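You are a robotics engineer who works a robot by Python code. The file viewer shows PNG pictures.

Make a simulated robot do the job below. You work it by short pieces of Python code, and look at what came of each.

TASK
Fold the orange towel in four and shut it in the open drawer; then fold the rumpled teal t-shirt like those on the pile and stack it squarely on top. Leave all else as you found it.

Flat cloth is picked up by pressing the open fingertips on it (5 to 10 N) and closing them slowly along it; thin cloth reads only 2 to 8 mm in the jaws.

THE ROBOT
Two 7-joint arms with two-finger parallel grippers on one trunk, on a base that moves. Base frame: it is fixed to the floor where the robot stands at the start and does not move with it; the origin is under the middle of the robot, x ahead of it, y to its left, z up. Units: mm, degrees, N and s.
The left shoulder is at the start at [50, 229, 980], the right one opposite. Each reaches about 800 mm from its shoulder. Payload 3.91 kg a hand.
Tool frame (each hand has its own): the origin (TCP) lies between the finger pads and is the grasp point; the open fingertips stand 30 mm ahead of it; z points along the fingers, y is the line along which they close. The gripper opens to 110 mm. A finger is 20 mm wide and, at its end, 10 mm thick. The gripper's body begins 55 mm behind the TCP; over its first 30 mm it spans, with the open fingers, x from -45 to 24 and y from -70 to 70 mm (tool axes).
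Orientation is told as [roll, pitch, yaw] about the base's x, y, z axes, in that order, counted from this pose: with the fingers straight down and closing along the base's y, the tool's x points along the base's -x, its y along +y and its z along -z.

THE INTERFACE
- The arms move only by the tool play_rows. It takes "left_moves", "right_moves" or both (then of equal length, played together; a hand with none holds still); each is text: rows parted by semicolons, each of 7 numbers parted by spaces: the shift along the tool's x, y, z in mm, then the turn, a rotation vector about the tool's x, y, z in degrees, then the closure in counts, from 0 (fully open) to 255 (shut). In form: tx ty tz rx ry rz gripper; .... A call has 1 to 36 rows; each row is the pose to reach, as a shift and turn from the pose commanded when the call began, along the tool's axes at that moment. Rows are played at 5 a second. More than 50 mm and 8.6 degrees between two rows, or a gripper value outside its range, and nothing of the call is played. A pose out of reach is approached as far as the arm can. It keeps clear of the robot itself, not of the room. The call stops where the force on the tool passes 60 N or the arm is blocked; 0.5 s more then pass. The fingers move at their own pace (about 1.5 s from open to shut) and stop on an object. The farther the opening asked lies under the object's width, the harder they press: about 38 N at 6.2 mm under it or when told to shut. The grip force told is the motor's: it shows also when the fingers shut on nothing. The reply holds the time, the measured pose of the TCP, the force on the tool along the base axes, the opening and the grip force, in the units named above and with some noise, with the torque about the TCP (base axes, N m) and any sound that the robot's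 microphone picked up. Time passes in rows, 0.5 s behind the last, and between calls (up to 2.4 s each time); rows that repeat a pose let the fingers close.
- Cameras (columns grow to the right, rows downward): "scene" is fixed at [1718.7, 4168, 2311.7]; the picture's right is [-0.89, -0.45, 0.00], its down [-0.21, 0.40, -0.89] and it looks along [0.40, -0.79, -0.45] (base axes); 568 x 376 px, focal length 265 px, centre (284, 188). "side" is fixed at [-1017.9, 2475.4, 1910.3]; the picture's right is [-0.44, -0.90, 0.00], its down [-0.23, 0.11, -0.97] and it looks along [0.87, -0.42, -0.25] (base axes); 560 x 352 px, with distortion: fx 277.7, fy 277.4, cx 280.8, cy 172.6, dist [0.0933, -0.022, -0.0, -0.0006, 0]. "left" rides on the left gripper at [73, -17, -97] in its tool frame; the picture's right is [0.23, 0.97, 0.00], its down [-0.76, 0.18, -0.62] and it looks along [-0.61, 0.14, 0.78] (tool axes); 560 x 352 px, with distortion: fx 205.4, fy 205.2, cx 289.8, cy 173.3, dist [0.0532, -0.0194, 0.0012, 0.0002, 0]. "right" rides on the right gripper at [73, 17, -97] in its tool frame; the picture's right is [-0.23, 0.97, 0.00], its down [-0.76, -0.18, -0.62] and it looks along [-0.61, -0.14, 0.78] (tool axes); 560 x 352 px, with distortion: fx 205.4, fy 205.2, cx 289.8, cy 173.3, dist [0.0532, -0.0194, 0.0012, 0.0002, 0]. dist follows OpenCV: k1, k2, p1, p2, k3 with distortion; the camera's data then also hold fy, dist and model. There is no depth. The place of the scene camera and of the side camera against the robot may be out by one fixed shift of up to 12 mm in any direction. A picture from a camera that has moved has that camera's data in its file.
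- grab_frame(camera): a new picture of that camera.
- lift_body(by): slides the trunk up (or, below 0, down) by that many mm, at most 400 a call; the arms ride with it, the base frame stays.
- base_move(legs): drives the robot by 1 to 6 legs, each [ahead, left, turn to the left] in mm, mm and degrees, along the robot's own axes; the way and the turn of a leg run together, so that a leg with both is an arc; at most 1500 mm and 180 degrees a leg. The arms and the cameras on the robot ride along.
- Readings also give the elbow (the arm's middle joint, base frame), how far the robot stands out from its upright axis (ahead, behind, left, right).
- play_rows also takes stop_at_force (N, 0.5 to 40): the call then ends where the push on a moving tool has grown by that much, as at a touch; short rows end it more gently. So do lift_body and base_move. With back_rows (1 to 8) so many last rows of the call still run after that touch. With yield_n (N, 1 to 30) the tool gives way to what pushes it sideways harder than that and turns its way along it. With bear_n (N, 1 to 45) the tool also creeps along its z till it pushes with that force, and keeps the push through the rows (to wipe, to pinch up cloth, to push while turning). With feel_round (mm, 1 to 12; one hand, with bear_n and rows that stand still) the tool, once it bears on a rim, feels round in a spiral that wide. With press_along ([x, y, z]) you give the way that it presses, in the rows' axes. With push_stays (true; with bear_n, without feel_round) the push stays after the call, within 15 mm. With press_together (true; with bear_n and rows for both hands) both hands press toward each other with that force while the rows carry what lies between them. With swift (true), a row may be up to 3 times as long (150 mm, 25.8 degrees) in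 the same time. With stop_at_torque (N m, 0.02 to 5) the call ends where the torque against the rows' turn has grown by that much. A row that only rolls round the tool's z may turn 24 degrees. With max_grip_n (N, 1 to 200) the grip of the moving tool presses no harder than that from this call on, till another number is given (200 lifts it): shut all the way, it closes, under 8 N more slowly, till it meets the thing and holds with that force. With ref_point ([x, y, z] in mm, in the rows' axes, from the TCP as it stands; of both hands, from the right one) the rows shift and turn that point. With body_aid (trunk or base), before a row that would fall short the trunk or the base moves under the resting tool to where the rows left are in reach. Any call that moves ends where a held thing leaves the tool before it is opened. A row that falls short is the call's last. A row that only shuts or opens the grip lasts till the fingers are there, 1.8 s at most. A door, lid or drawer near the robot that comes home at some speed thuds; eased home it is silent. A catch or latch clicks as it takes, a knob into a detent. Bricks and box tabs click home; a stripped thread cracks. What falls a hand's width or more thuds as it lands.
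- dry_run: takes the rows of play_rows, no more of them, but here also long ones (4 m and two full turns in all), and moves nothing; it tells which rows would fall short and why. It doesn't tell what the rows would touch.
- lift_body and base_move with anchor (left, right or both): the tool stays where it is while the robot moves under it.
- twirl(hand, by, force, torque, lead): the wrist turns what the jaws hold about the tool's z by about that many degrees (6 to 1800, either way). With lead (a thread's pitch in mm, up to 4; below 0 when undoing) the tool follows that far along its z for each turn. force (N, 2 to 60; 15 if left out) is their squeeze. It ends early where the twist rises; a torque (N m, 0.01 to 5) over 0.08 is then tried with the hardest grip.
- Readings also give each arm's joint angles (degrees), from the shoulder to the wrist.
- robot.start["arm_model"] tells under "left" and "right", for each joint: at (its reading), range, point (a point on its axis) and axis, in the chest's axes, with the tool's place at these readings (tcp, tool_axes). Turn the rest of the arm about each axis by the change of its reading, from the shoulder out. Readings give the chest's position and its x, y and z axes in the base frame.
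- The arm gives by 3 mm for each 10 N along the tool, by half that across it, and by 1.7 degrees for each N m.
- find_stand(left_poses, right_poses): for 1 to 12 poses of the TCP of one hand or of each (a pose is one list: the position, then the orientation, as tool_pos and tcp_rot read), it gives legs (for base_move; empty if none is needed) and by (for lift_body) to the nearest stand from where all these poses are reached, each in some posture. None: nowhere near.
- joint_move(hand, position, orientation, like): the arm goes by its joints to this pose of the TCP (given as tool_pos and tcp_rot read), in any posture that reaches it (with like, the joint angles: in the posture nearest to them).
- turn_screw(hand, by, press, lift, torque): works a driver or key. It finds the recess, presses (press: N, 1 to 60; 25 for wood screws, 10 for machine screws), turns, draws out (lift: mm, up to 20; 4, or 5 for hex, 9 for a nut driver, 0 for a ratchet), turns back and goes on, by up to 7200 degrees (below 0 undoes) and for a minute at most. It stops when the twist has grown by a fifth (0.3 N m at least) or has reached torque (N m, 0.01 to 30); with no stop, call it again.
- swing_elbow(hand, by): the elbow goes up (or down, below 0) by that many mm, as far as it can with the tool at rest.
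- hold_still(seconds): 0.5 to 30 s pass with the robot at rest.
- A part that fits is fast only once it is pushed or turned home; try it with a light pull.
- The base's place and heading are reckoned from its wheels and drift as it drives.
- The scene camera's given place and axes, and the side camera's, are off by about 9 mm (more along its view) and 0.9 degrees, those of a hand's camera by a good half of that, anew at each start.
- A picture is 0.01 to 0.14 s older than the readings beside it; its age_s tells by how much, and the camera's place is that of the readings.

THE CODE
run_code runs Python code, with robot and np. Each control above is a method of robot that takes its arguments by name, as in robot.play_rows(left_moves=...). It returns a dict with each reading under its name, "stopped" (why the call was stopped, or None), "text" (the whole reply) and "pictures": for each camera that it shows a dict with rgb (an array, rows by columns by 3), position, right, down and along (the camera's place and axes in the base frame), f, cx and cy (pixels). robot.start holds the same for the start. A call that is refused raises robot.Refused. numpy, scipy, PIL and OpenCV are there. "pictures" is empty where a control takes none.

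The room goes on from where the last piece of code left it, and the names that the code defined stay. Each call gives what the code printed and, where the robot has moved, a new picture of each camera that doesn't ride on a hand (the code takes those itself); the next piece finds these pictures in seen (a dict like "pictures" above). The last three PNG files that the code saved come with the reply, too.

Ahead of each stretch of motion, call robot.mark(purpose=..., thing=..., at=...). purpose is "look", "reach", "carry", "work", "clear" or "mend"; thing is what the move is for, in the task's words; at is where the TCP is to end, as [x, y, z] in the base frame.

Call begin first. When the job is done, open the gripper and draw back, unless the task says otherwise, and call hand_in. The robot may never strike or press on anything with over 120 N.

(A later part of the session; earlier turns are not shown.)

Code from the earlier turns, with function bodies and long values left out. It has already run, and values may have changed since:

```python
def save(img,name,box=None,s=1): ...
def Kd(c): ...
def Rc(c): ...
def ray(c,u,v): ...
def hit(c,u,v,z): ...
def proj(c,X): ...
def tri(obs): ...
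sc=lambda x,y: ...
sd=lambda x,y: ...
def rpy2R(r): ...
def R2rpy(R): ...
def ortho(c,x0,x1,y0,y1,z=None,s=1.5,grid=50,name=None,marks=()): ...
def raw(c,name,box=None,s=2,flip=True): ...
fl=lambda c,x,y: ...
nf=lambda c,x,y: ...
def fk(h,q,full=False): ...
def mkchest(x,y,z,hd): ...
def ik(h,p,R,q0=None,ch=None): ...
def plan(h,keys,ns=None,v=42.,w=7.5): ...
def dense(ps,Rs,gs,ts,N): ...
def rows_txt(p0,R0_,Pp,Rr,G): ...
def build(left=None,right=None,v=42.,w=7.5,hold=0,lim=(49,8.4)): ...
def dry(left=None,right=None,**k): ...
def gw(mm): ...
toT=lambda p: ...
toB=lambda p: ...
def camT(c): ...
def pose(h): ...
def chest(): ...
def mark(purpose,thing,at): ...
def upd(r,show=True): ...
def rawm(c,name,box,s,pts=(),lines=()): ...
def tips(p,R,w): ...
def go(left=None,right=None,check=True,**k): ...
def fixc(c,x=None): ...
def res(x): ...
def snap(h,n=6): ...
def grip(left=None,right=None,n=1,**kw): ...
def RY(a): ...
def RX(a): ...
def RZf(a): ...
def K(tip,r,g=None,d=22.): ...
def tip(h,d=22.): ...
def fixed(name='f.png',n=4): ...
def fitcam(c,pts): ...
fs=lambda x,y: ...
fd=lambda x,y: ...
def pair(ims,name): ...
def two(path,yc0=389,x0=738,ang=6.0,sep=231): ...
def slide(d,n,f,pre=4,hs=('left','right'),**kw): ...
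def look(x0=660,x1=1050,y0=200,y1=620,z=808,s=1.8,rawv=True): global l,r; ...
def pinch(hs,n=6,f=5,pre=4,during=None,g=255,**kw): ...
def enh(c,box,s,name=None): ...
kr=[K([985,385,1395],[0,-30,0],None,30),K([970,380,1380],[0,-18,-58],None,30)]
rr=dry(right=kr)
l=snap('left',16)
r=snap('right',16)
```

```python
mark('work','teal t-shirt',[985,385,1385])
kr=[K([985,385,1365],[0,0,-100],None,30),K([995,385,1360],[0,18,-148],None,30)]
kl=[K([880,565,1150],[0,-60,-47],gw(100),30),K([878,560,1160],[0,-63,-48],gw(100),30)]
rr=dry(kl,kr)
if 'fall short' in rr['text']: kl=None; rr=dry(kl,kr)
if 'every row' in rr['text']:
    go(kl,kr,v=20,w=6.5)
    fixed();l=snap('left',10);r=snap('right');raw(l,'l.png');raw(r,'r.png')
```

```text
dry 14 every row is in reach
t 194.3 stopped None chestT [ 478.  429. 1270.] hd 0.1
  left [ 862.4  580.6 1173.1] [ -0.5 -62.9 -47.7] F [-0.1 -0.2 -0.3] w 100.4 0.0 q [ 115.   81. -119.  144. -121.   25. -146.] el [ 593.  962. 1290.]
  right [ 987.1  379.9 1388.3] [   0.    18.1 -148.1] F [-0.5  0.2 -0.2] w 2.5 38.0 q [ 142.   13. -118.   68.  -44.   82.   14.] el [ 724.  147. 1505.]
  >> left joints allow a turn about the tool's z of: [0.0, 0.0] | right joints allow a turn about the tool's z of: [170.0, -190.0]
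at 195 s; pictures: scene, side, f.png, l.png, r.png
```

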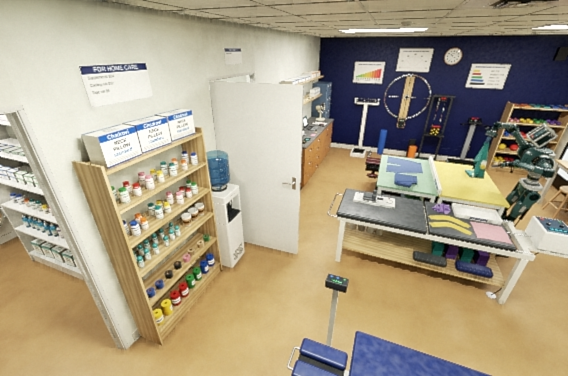

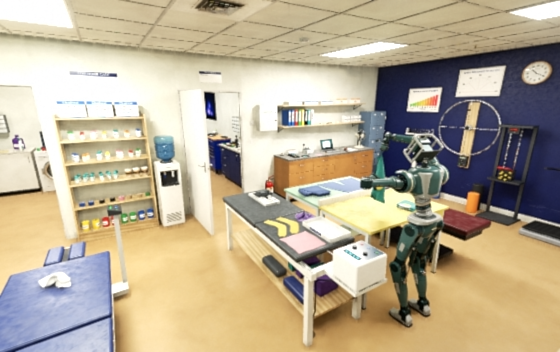

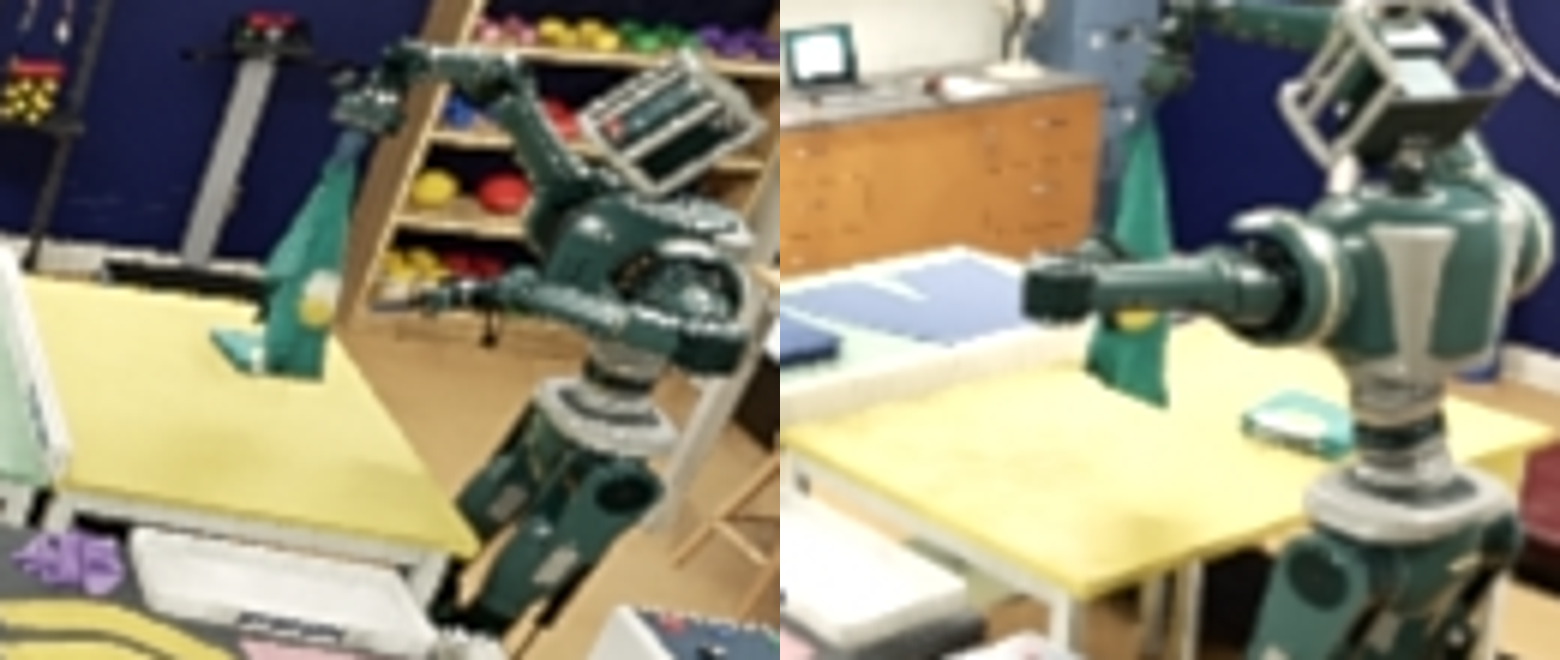

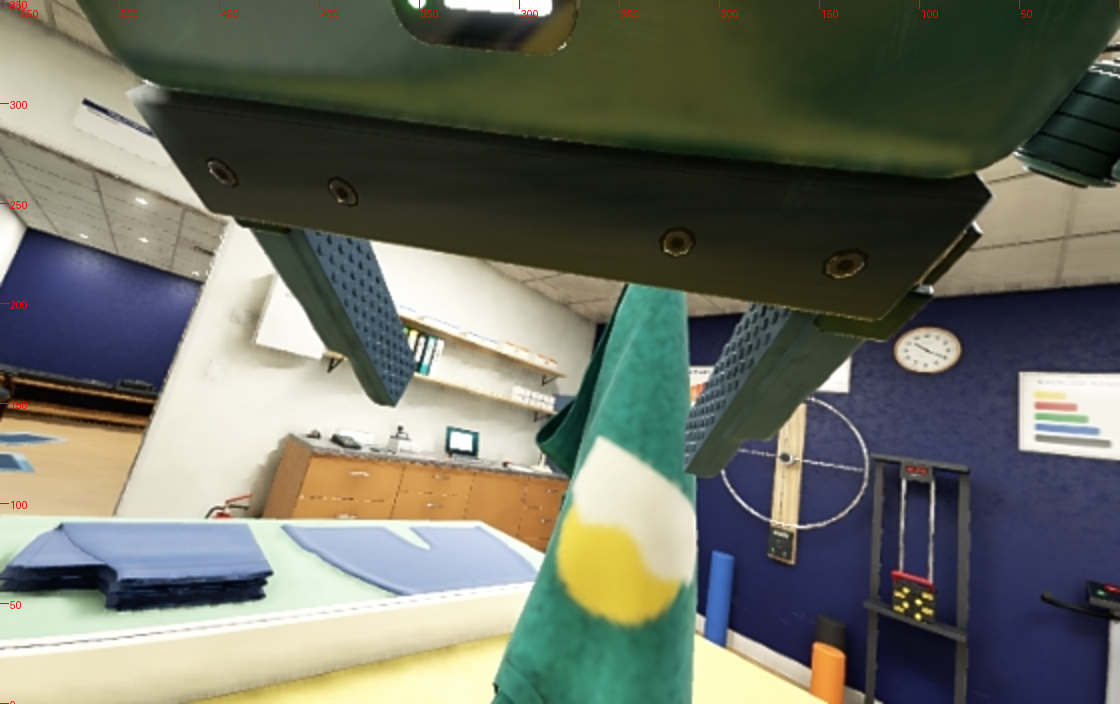

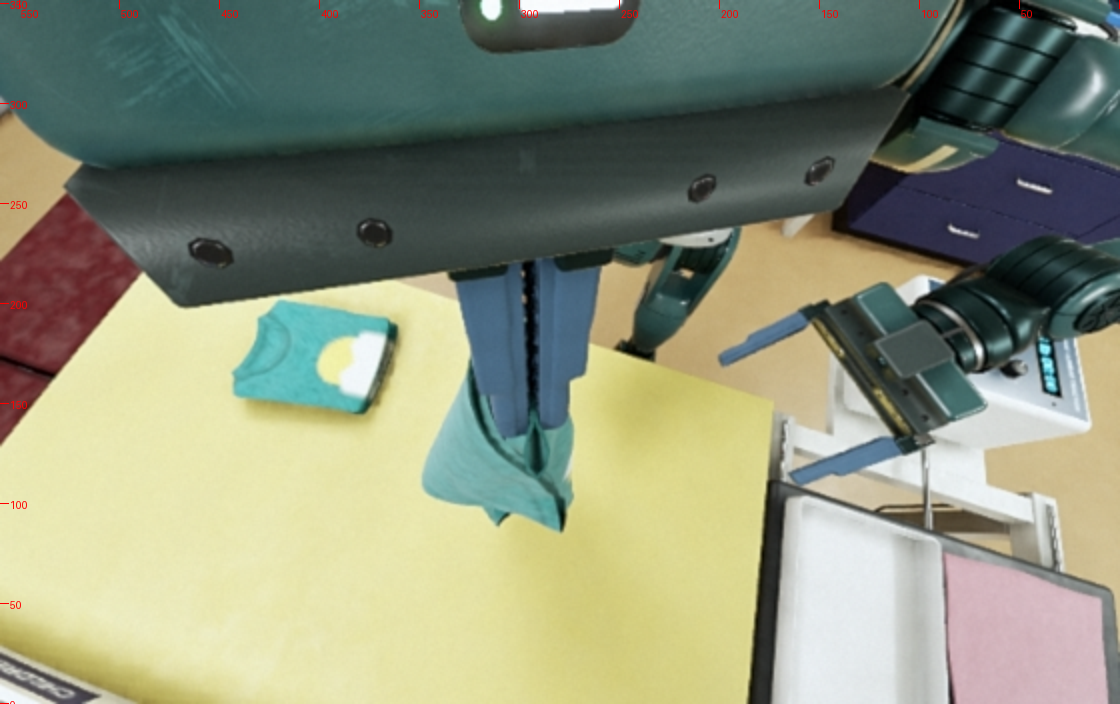

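```python
l=snap('left',16);r=snap('right',16)
H=tri([fl(l,537,442),fl(r,562,531)]);print(H)
print(hit(*fl(r,500,512),H[0][2]-20),hit(*fl(r,425,488),H[0][2]-50))
pair([raw(l,None,(235,100,305,215),7),raw(r,None,(260,75,360,190),7)],'l.png')
```

```text
(array([1028. ,  432.8, 1146.4]), [np.float64(3.3), np.float64(3.3)])
[1034.07936223  383.38381186 1126.4       ] [1038.32029048  310.53880896 1096.4       ]
at 195 s; pictures: l.png
```

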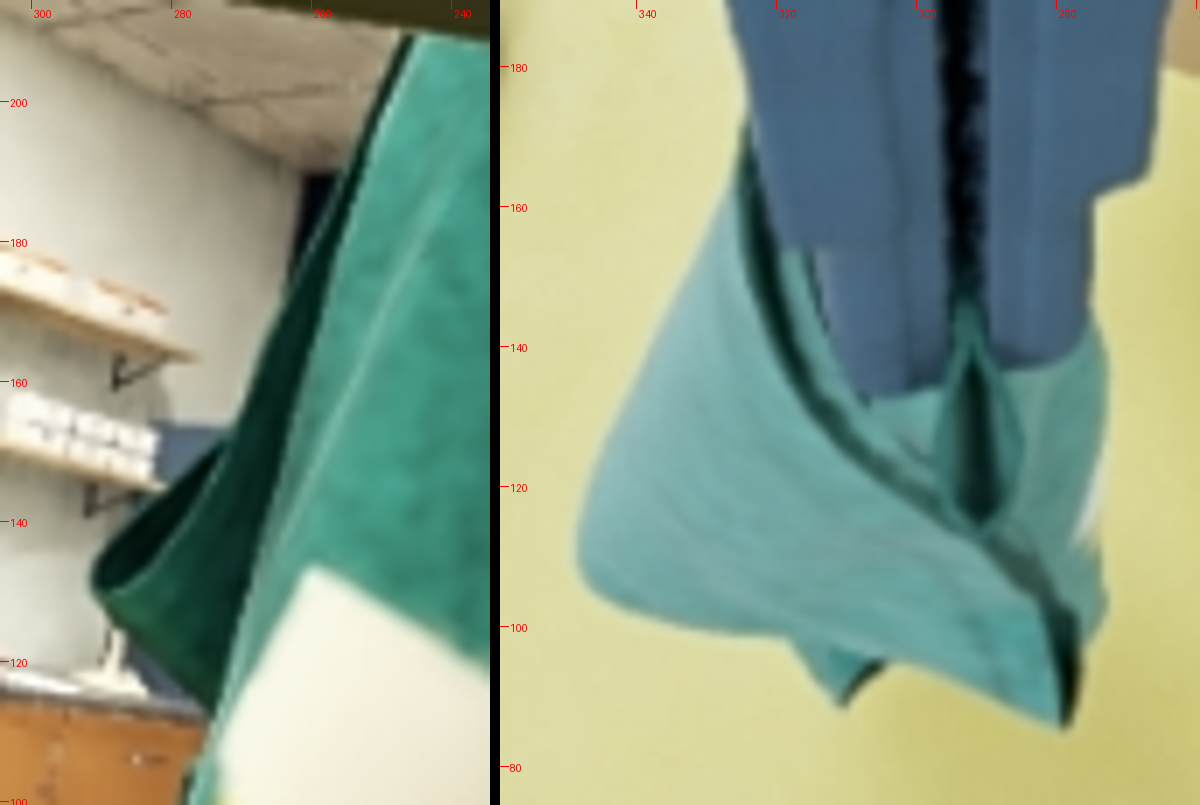

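```python
mark('reach','teal t-shirt',[915,545,1185])
kr=[K([995,385,1360],[0,18,-113],None,30)]
kl=[K([938,525,1175],[0,-64,-52],gw(70),30)]
go(kl,kr,v=20,w=6)
l=snap('left',10);r=snap('right',10);pair([raw(l,None,(210,60,380,225),4.5),raw(r,None,(190,40,360,205),4.5)],'l.png')
```

```text
t 197.0 stopped None chestT [ 478.  429. 1272.] hd 0.1
  left [ 919.  545. 1188.] [ -0.2 -63.9 -51.6] F [-0.3 -0.5 -0.1] w 71.3 0.0 q [ 115.   66. -118.  132. -119.   19. -143.] el [ 662.  934. 1325.]
  right [ 991.3  376.4 1389.1] [  -0.1   18.1 -112.8] F [-0.4  0.3  0. ] w 2.5 37.7 q [ 134.   16. -109.   61.  -44.   89.  -22.] el [ 753.  135. 1476.]
  >> left joints allow a turn about the tool's z of: [80.0, -330.0] | right joints allow a turn about the tool's z of: [210.0, -160.0]
at 198 s; pictures: scene, side, l.png
```

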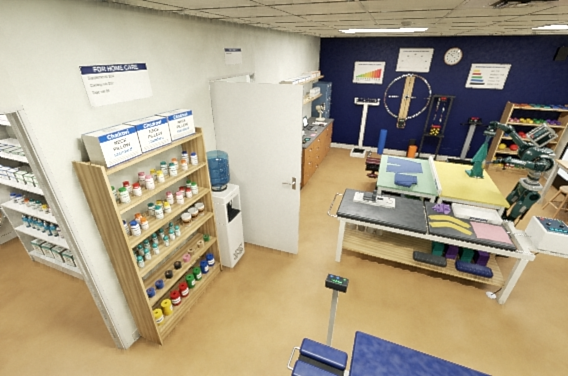

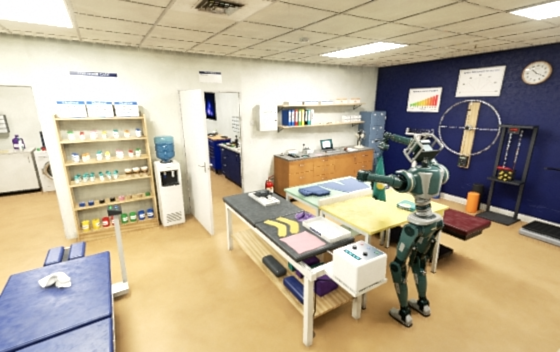

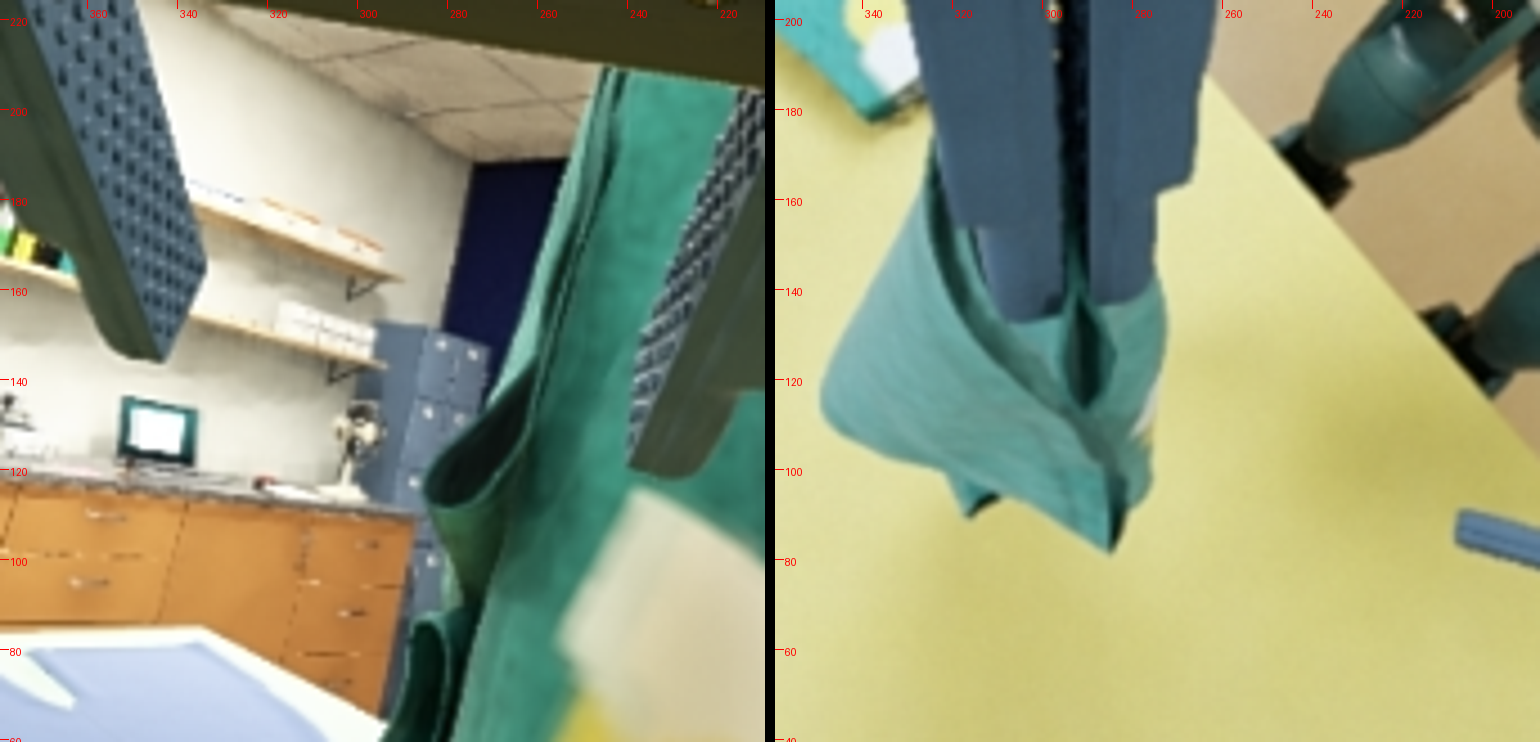

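```python
H=tri([(l,284,112.5),(r,285,82)]);print(H)
print('top of loop',tri([(l,261,143),(r,286,101)]),'inner',tri([(l,265,122),(r,281,93)]),'seam',tri([(l,277,93),(r,312,96)]))
p,R=pose('left')
for X in [H[0],tri([(l,261,143),(r,286,101)])[0],tri([(l,265,122),(r,281,93)])[0],tri([(l,277,93),(r,312,96)])[0]]: print((R.T@(X-tip('left',30))).round(1))
```

```text
(array([1003.4,  441.8, 1146.8]), [np.float64(4.2), np.float64(4.2)])
top of loop (array([ 993.5,  418.2, 1188. ]), [np.float64(1.8), np.float64(1.8)]) inner (array([ 988.8,  430.8, 1161.9]), [np.float64(5.5), np.float64(5.5)]) seam (array([1025.8,  398.4, 1120.6]), [np.float64(6.6), np.float64(6.6)])
[-21.7   2.5 107.9]
[-64.1 -19.9 100.9]
[-35.  -15.8 100.9]
[-19.2  -6.7 162.5]
at 198 s; pictures: none, as the robot has not moved
```

```python
o_,d_=ray(l,284,112.5);t0=tip('left',30);Hl=o_+d_*((108-(o_-t0)@R[:,2])/(d_@R[:,2]));print(R.T@(Hl-t0))
tg=t0+R@np.array([-33,-2,92.]);mark('reach','teal t-shirt',tg)
go([K(tg,R,gw(34),30)],v=20)
l2_=snap('left',10);r2_=snap('right',10);pair([raw(l2_,None,(220,60,370,225),4.5),raw(r2_,None,(220,40,360,205),4.5)],'l.png')
```

```text
[-21.49167279  -1.70173832 108.        ]
t 199.6 stopped None chestT [ 478.  429. 1272.] hd 0.1
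  left [ 977.2  467.4 1177.5] [ -0.2 -63.9 -51.9] F [-0.5 -0.5 -0.1] w 33.8 0.1 q [ 103.   47. -107.  118. -130.   22. -130.] el [ 750.  871. 1316.]
  right [ 991.4  376.6 1389. ] [  -0.1   18.  -112.9] F [-0.4  0.3  0.1] w 2.5 37.8 q [ 134.   16. -109.   61.  -44.   89.  -22.] el [ 753.  135. 1476.]
  >> left joints allow a turn about the tool's z of: [80.0, -360.0]
at 200 s; pictures: scene, side, l.png
```

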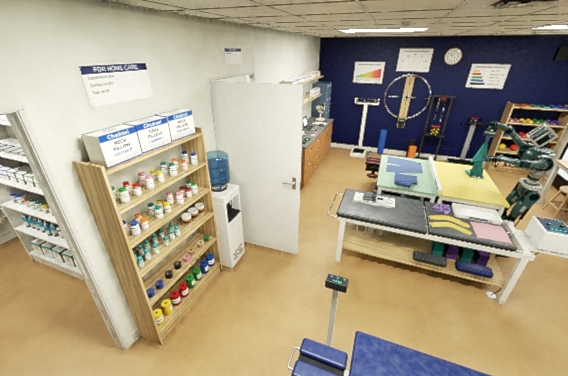

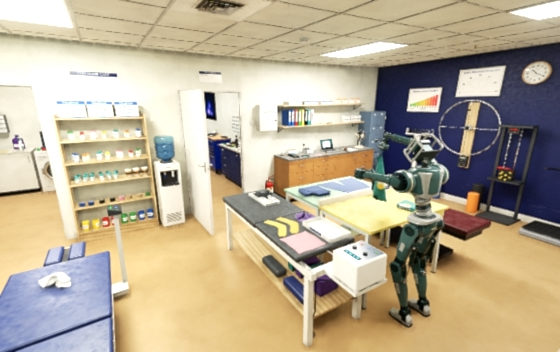

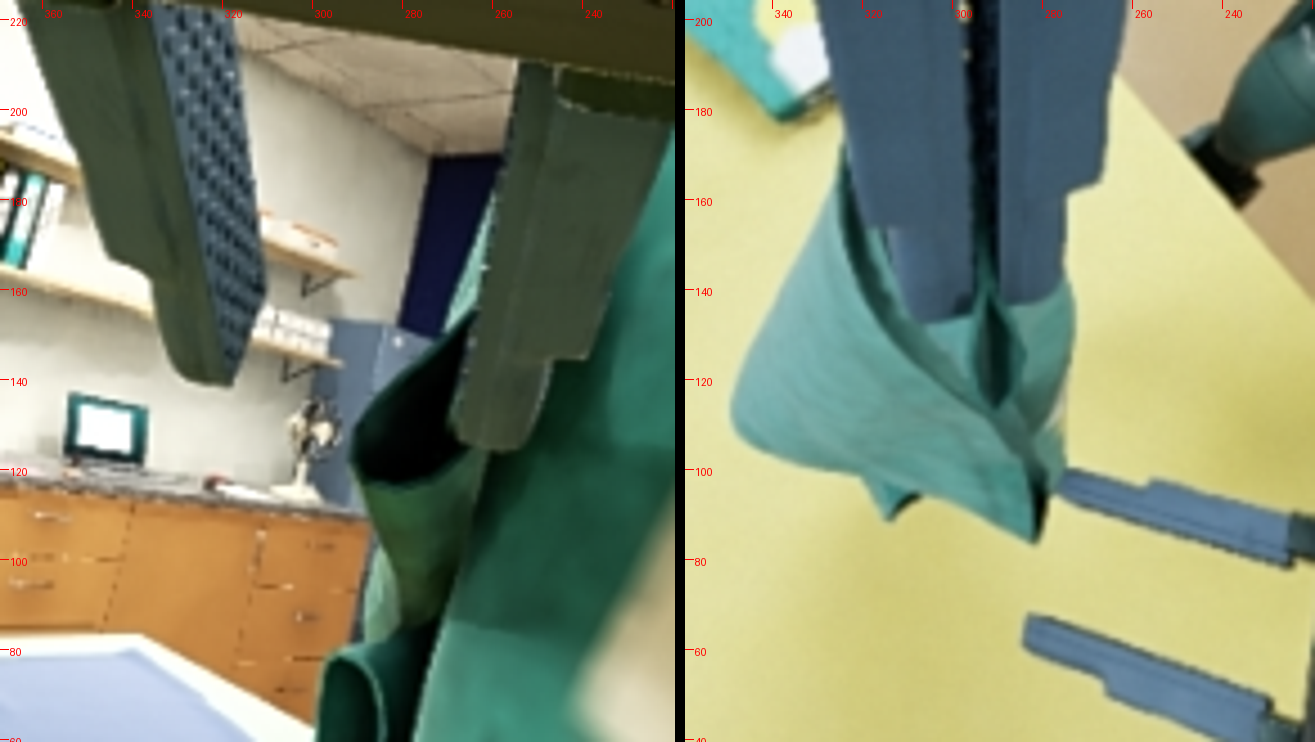

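```python
p,R=pose('left');t0=tip('left',30)
go([K(t0+R@np.array([1,-10,2.]),R,None,30),K(t0+R@np.array([1,-11,31.]),R,None,30)],v=10)
l3_=snap('left',6);r3_=snap('right',6);pair([raw(l3_,None,(220,60,370,225),4.5),raw(r3_,None,(220,40,360,205),4.5)],'l.png')
```

```text
t 201.1 stopped None chestT [ 478.  429. 1271.] hd 0.1
  left [ 985.5  439.  1163.4] [ -0.1 -63.9 -51.9] F [-0.5 -0.7 -0.1] w 33.8 0.0 q [  99.   41. -105.  115. -137.   24. -124.] el [ 772.  848. 1304.]
  right [ 991.4  376.5 1388.9] [  -0.1   18.  -112.9] F [-0.3  0.4  0.2] w 2.5 38.4 q [ 134.   15. -110.   61.  -43.   89.  -23.] el [ 751.  136. 1478.]
  >> left joints allow a turn about the tool's z of: [80.0, -360.0]
at 202 s; pictures: scene, side, l.png
```

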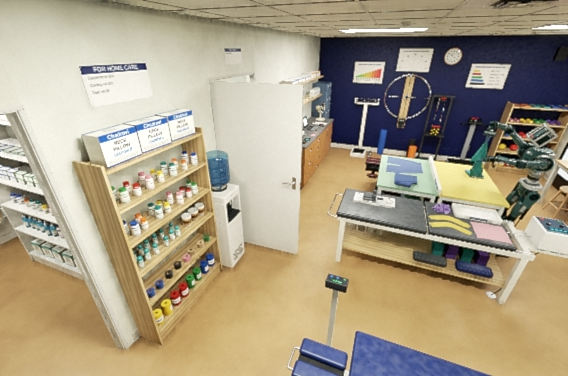

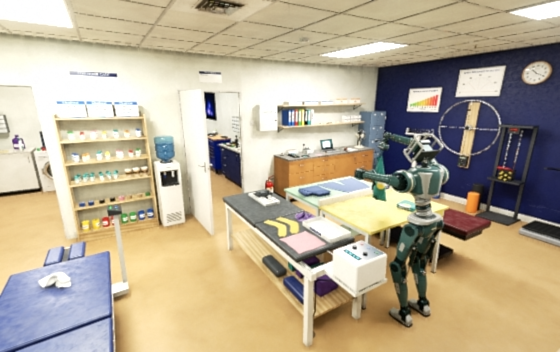

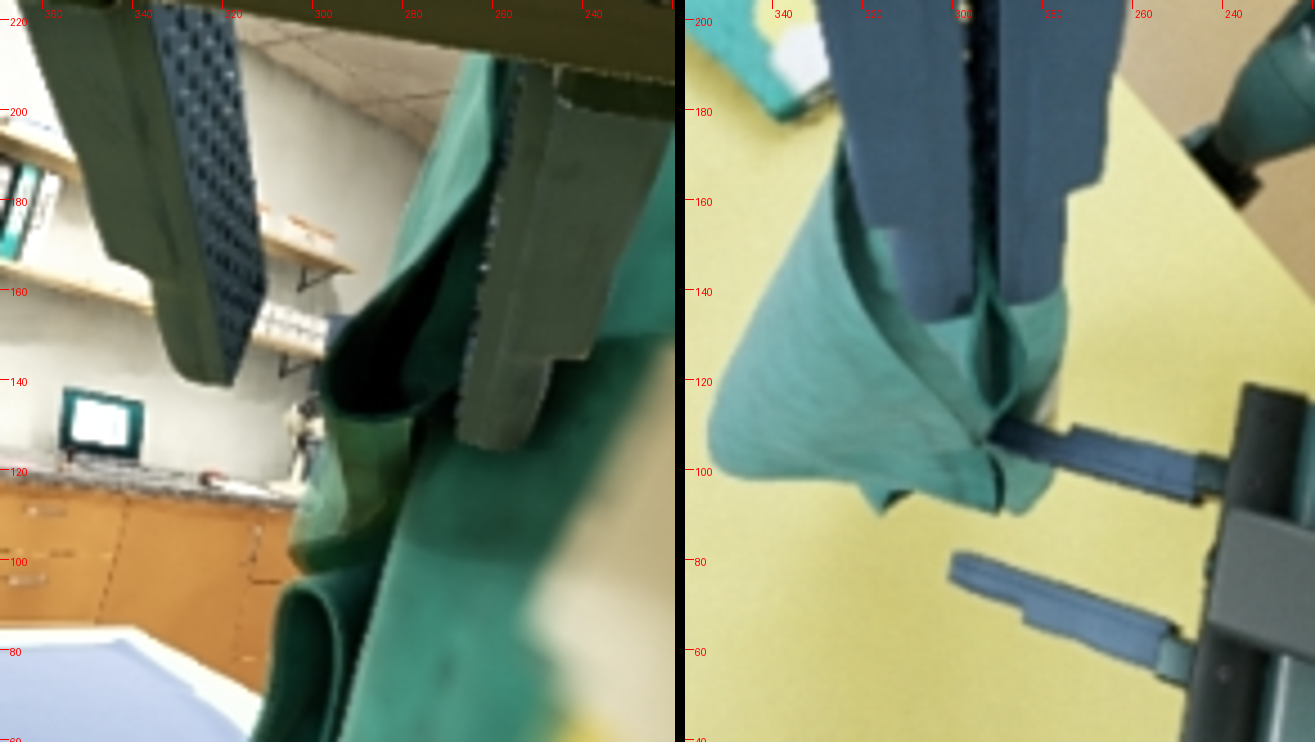

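```python
mark('mend','teal t-shirt',[975,460,1165])
p,R=pose('left');t0=tip('left',30);R2=R@RZf(25)
go([K(t0+R@np.array([7,0,-26.]),R2,gw(40),30)],v=12)
l3_=snap('left',8);r3_=snap('right',8);pair([raw(l3_,None,(220,60,370,225),4.5),raw(r3_,None,(220,40,360,205),4.5)],'l.png')
```

```text
t 203.5 stopped None chestT [ 478.  429. 1271.] hd 0.1
  left [ 969.6  460.3 1168. ] [ 41.4 -54.6 -99.2] F [-0.  -0.5  0. ] w 40.0 0.0 q [ 106.   45. -113.  119. -143.   21. -141.] el [ 754.  864. 1329.]
  right [ 991.5  376.6 1389. ] [  -0.1   18.  -112.9] F [-0.4  0.4  0. ] w 2.5 38.3 q [ 134.   15. -110.   61.  -43.   89.  -23.] el [ 751.  136. 1478.]
  >> left joints allow a turn about the tool's z of: [60.0, -360.0]
at 204 s; pictures: scene, side, l.png
```

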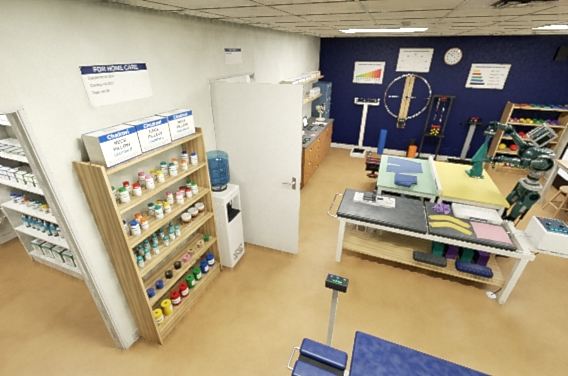

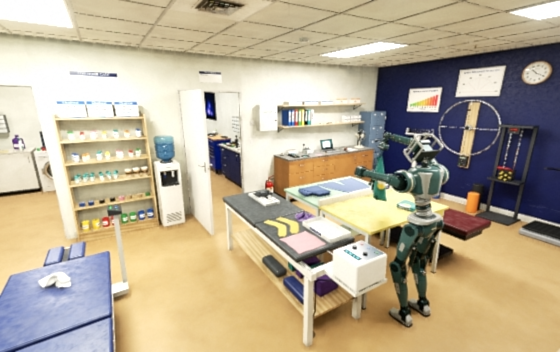

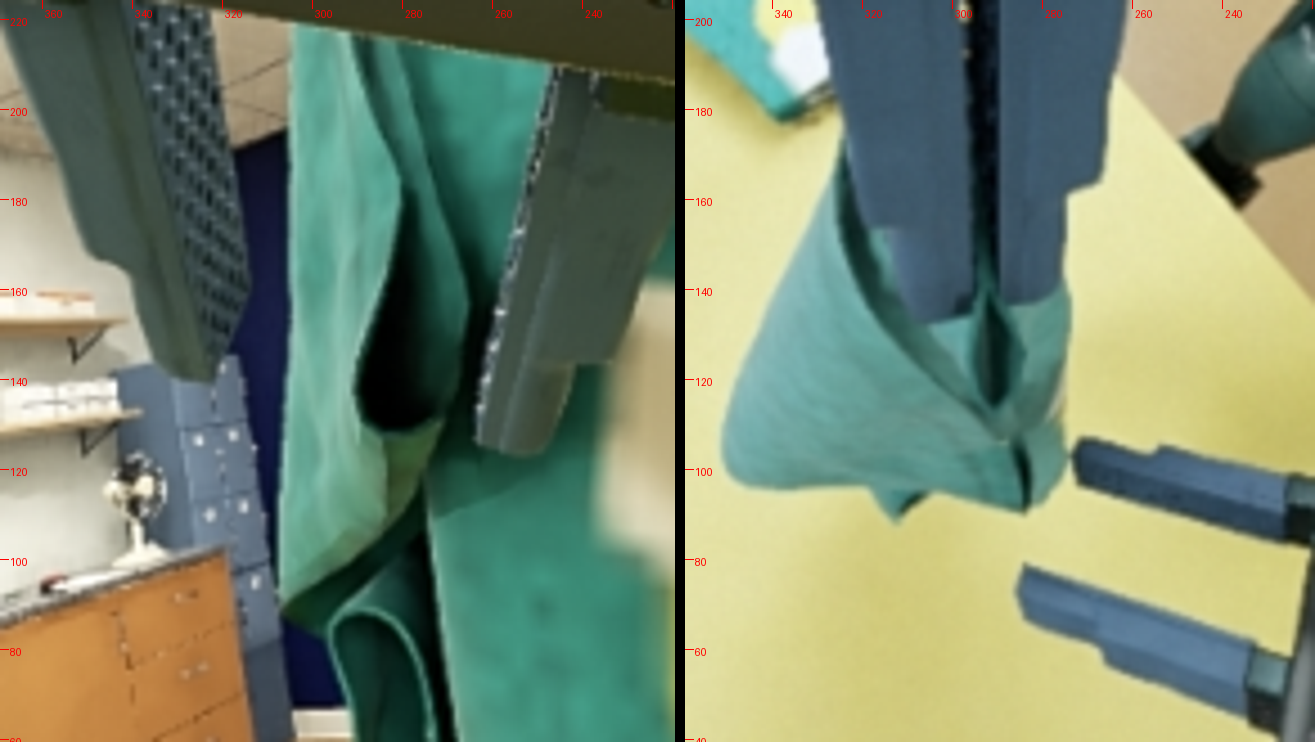

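```python
p,R=pose('left');t0=tip('left',30)
# offset between the two arms, from the left fingertips seen by the right camera
print(proj(r3_,[t0+R@np.array([0,25,0.]),t0+R@np.array([0,-25,0.]),t0+R@np.array([-10,20,0.]),t0+R@np.array([-10,-30,0.])]))
for n,a_,b_ in(('corner',(286,129),(283.5,90.5)),('outer mid',(288,152),(286.5,99)),('inner mid',(266,155),(282,101)),('top',(280,186),(287,107))):
    X,e=tri([(l3_,*a_),(r3_,*b_)]);print(n,(R.T@(X-t0)).round(1),e)
for n,a_,b_ in(('corner',(286,129),(288,131)),('sleeve',(293,88),(306,94))):
    pass
```

```text
[[282.24578409  78.12958431]
 [270.62656155 106.36080126]
 [282.11168886  84.71734158]
 [270.42270568 112.45306635]]
corner [ 7.3 -0.4 12.7] [np.float64(4.1), np.float64(4.1)]
outer mid [-14.1   2.5  14. ] [np.float64(0.3), np.float64(0.3)]
inner mid [-14.1  -9.2   8.1] [np.float64(6.0), np.float64(6.0)]
top [-44.    4.3   6.9] [np.float64(2.1), np.float64(2.1)]
at 204 s; pictures: none, as the robot has not moved
```

```python
mark('reach','teal t-shirt',[988,438,1155])
go([K(t0+R@np.array([-2,-1,34.]),R,None,30)],v=10)
l3_=snap('left',6);r3_=snap('right',6);pair([raw(l3_,None,(220,60,370,225),4.5),raw(r3_,None,(220,40,360,205),4.5)],'l.png')
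```

```text
t 205.0 stopped None chestT [ 478.  429. 1271.] hd 0.1
  left [ 987.2  434.2 1154.7] [ 41.3 -54.6 -99.1] F [-1.  -0.2 -0.7] w 40.0 0.0 q [ 102.   39. -110.  114. -145.   22. -139.] el [ 777.  840. 1316.]
  right [ 991.4  376.5 1389. ] [  -0.1   18.  -112.9] F [-0.4  0.2  0. ] w 2.5 38.3 q [ 134.   15. -110.   61.  -43.   89.  -23.] el [ 751.  136. 1478.]
  >> left joints allow a turn about the tool's z of: [60.0, -360.0]
at 206 s; pictures: scene, side, l.png
```

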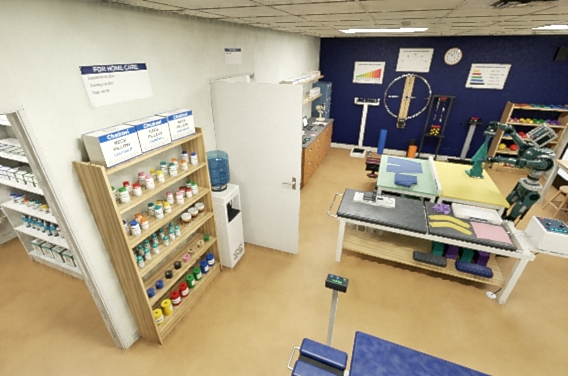

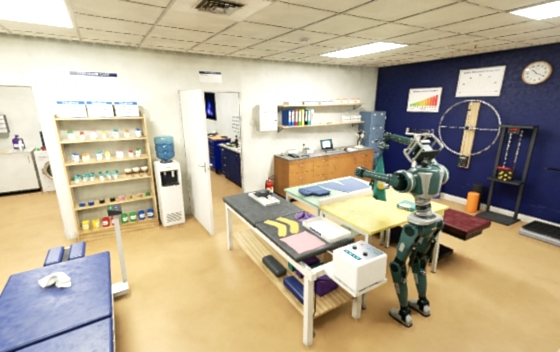

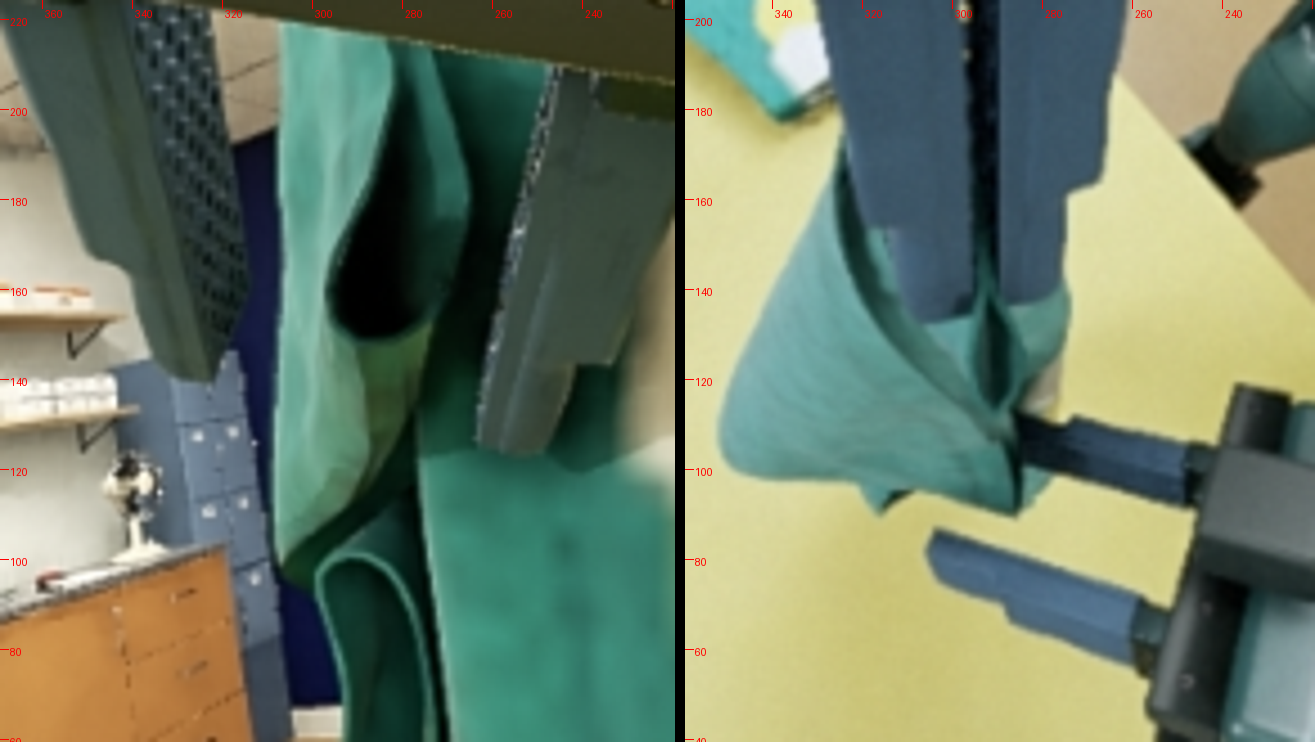

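```python
grip(left=255)
l3_=snap('left',6);raw(l3_,'r.png',(220,60,370,225),4.5)
kl=[K([985,480,1200],rpy2R([0,-55,-50])@RZf(12),None,30),K([955,530,1280],[0,-40,-45],None,30),K([930,545,1340],[0,-35,-42],None,30)]
kr=[K([985,370,1360],[0,5,-60],None,30),K([955,345,1350],[0,-15,-5],None,30),K([930,335,1340],[0,-35,42],None,30)]
dry(kl,kr)
```

```text
t 206.5 stopped None chestT [ 478.  429. 1271.] hd 0.1
  left [ 987.1  434.5 1154.6] [ 41.2 -54.6 -99.1] F [-0.9 -0.1 -0.8] w 2.5 38.0 q [ 102.   39. -110.  114. -145.   22. -139.] el [ 777.  840. 1316.]
  right [ 991.5  376.5 1389. ] [  -0.1   18.1 -112.9] F [-0.4  0.3  0.1] w 2.5 37.6 q [ 134.   15. -110.   61.  -43.   89.  -23.] el [ 751.  136. 1478.]
  >> left joints allow a turn about the tool's z of: [60.0, -360.0]
dry 23 every row is in reach
at 208 s; pictures: scene, side, r.png
```

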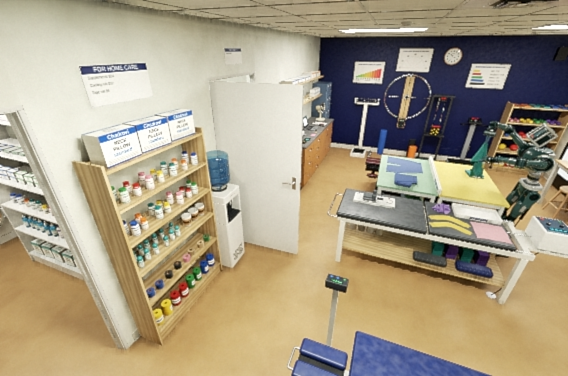

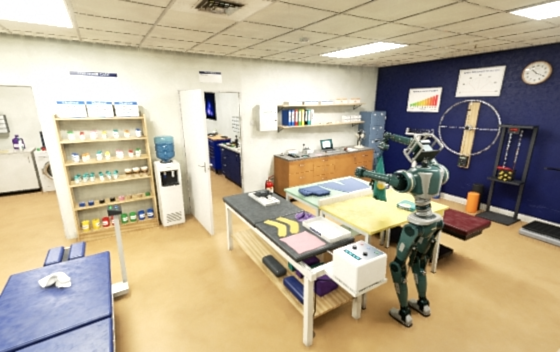

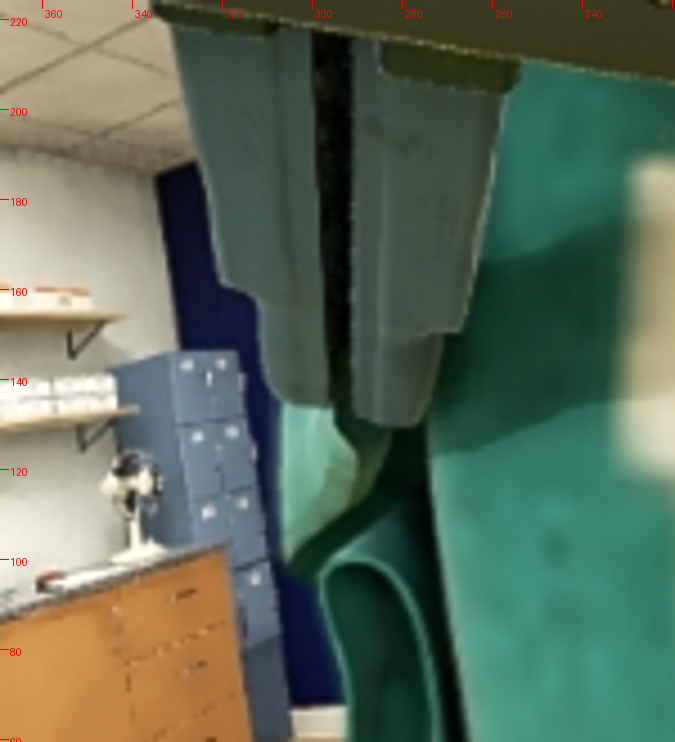

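```python
mark('work','teal t-shirt',[917,557,1365])
go(kl,kr,v=30,w=7)
fixed();l=snap('left',8);r=snap('right',8);raw(l,'l.png');raw(r,'r.png')
```

```text
t 213.5 stopped None chestT [ 478.  429. 1271.] hd 0.1
  left [ 917.6  555.4 1365.1] [  0.1 -34.8 -41.9] F [-0.2  0.  -0.3] w 2.5 38.1 q [ 146.   45. -112.  106.  -58.   66. -164.] el [ 663.  865. 1459.]
  right [ 917.1  323.  1364.8] [ -0.  -34.8  42.2] F [-1.   0.4  0.7] w 2.5 38.0 q [ 126.   44.  -87.  106.  -70.   78. -155.] el [ 717.   -2. 1412.]
  >> left joints allow a turn about the tool's z of: [10.0, -180.0] | right joints allow a turn about the tool's z of: [350.0, -20.0]
at 216 s; pictures: scene, side, f.png, l.png, r.png
```

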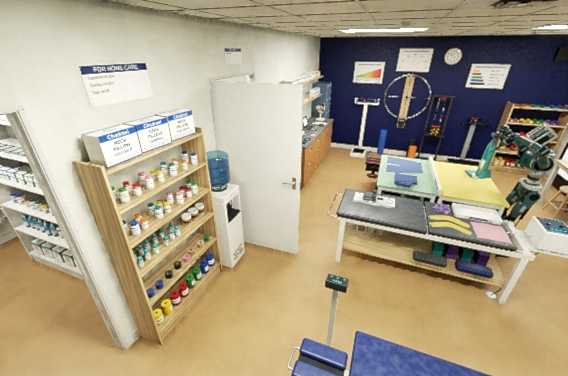

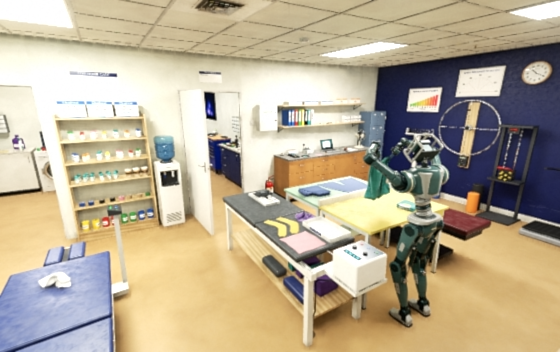

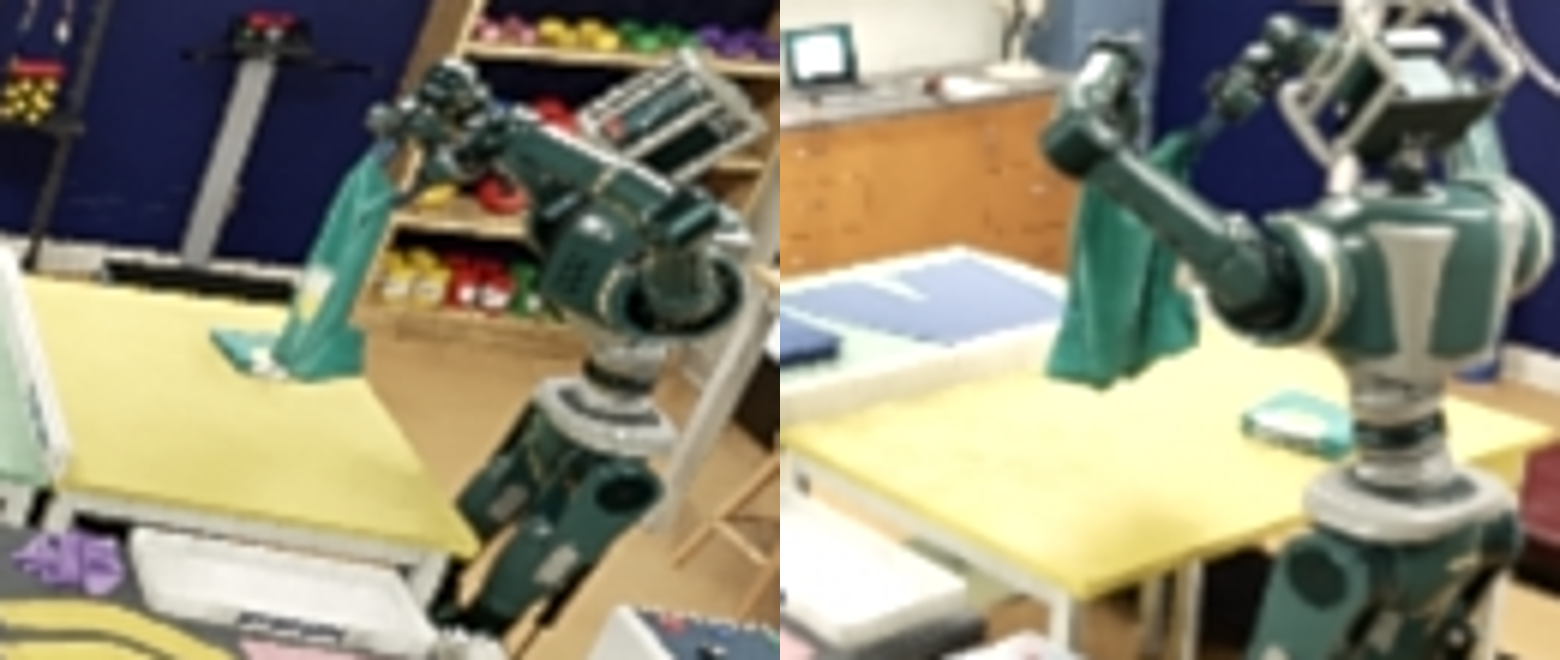

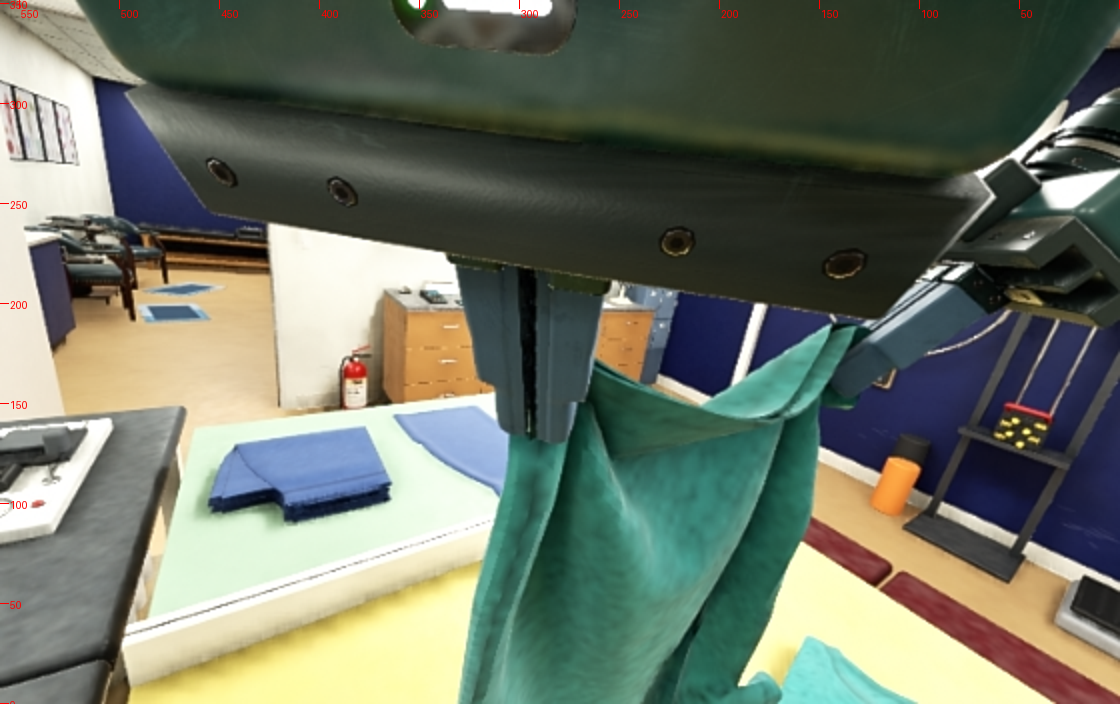

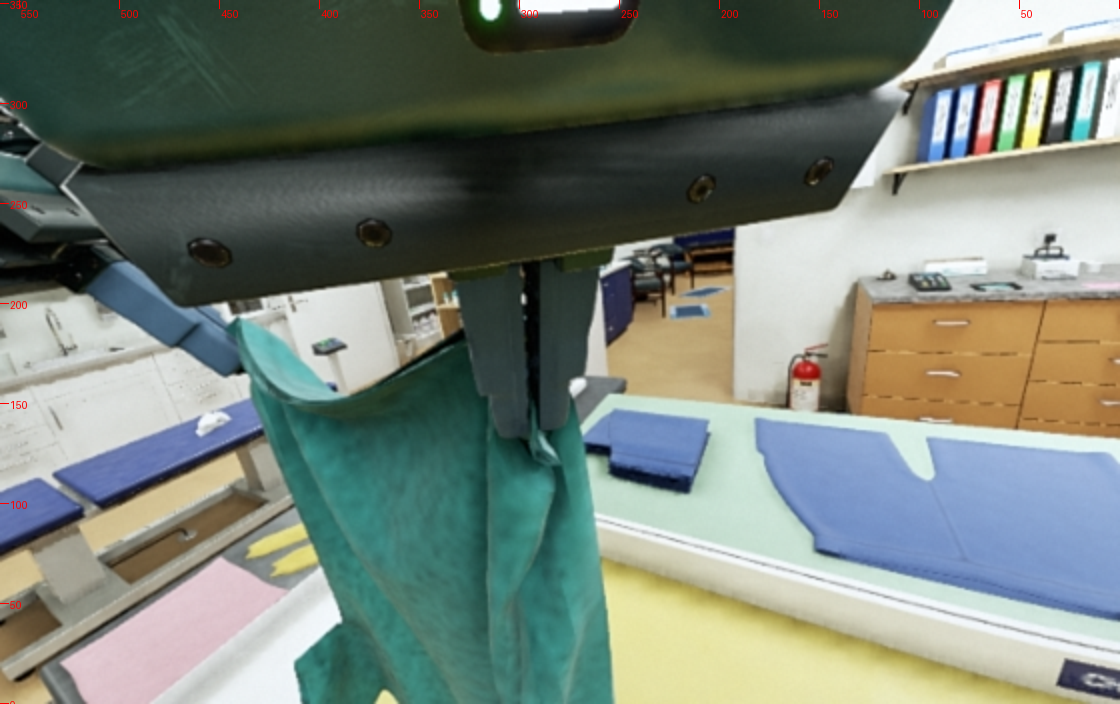

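```python
mark('work','teal t-shirt',[917,590,1365])
go([K([930,590,1340],[0,-28,-42],None,30)],[K([930,290,1340],[0,-28,44],None,30)],v=6,stop_at_force=2.5)
print(np.linalg.norm(tip('left',30)-tip('right',30)))
fixed();l=snap('left',8);r=snap('right',8);raw(l,'l.png');raw(r,'r.png')
```

```text
t 217.9 stopped stopped in row 7 (left hand): the force on the tool changed by as much as was asked; the commanded pose now lies on the row's line, as far along as the tool got chestT [ 478.  429. 1271.] hd 0.1
  left [ 918.6  582.4 1365.4] [  0.  -30.3 -42.4] F [-0.4 -2.  -0.6] w 2.5 37.6 q [ 143.   47. -109.  103.  -57.   74. -168.] el [ 667.  873. 1447.]
  right [ 918.6  298.3 1365.1] [ -0.2 -30.4  43.3] F [-0.6  1.9  0.3] w 2.5 38.0 q [ 127.   46.  -88.  103.  -67.   82. -161.] el [ 711.   -8. 1412.]
  >> left joints allow a turn about the tool's z of: [10.0, -360.0] | right joints allow a turn about the tool's z of: [360.0, -10.0] | stopped in row 7 (left hand): the force on the tool changed by as much as was asked; the commanded pose now lies on the row's line, as far along as the tool got
263.62545707900864
at 221 s; pictures: scene, side, f.png, l.png, r.png
```

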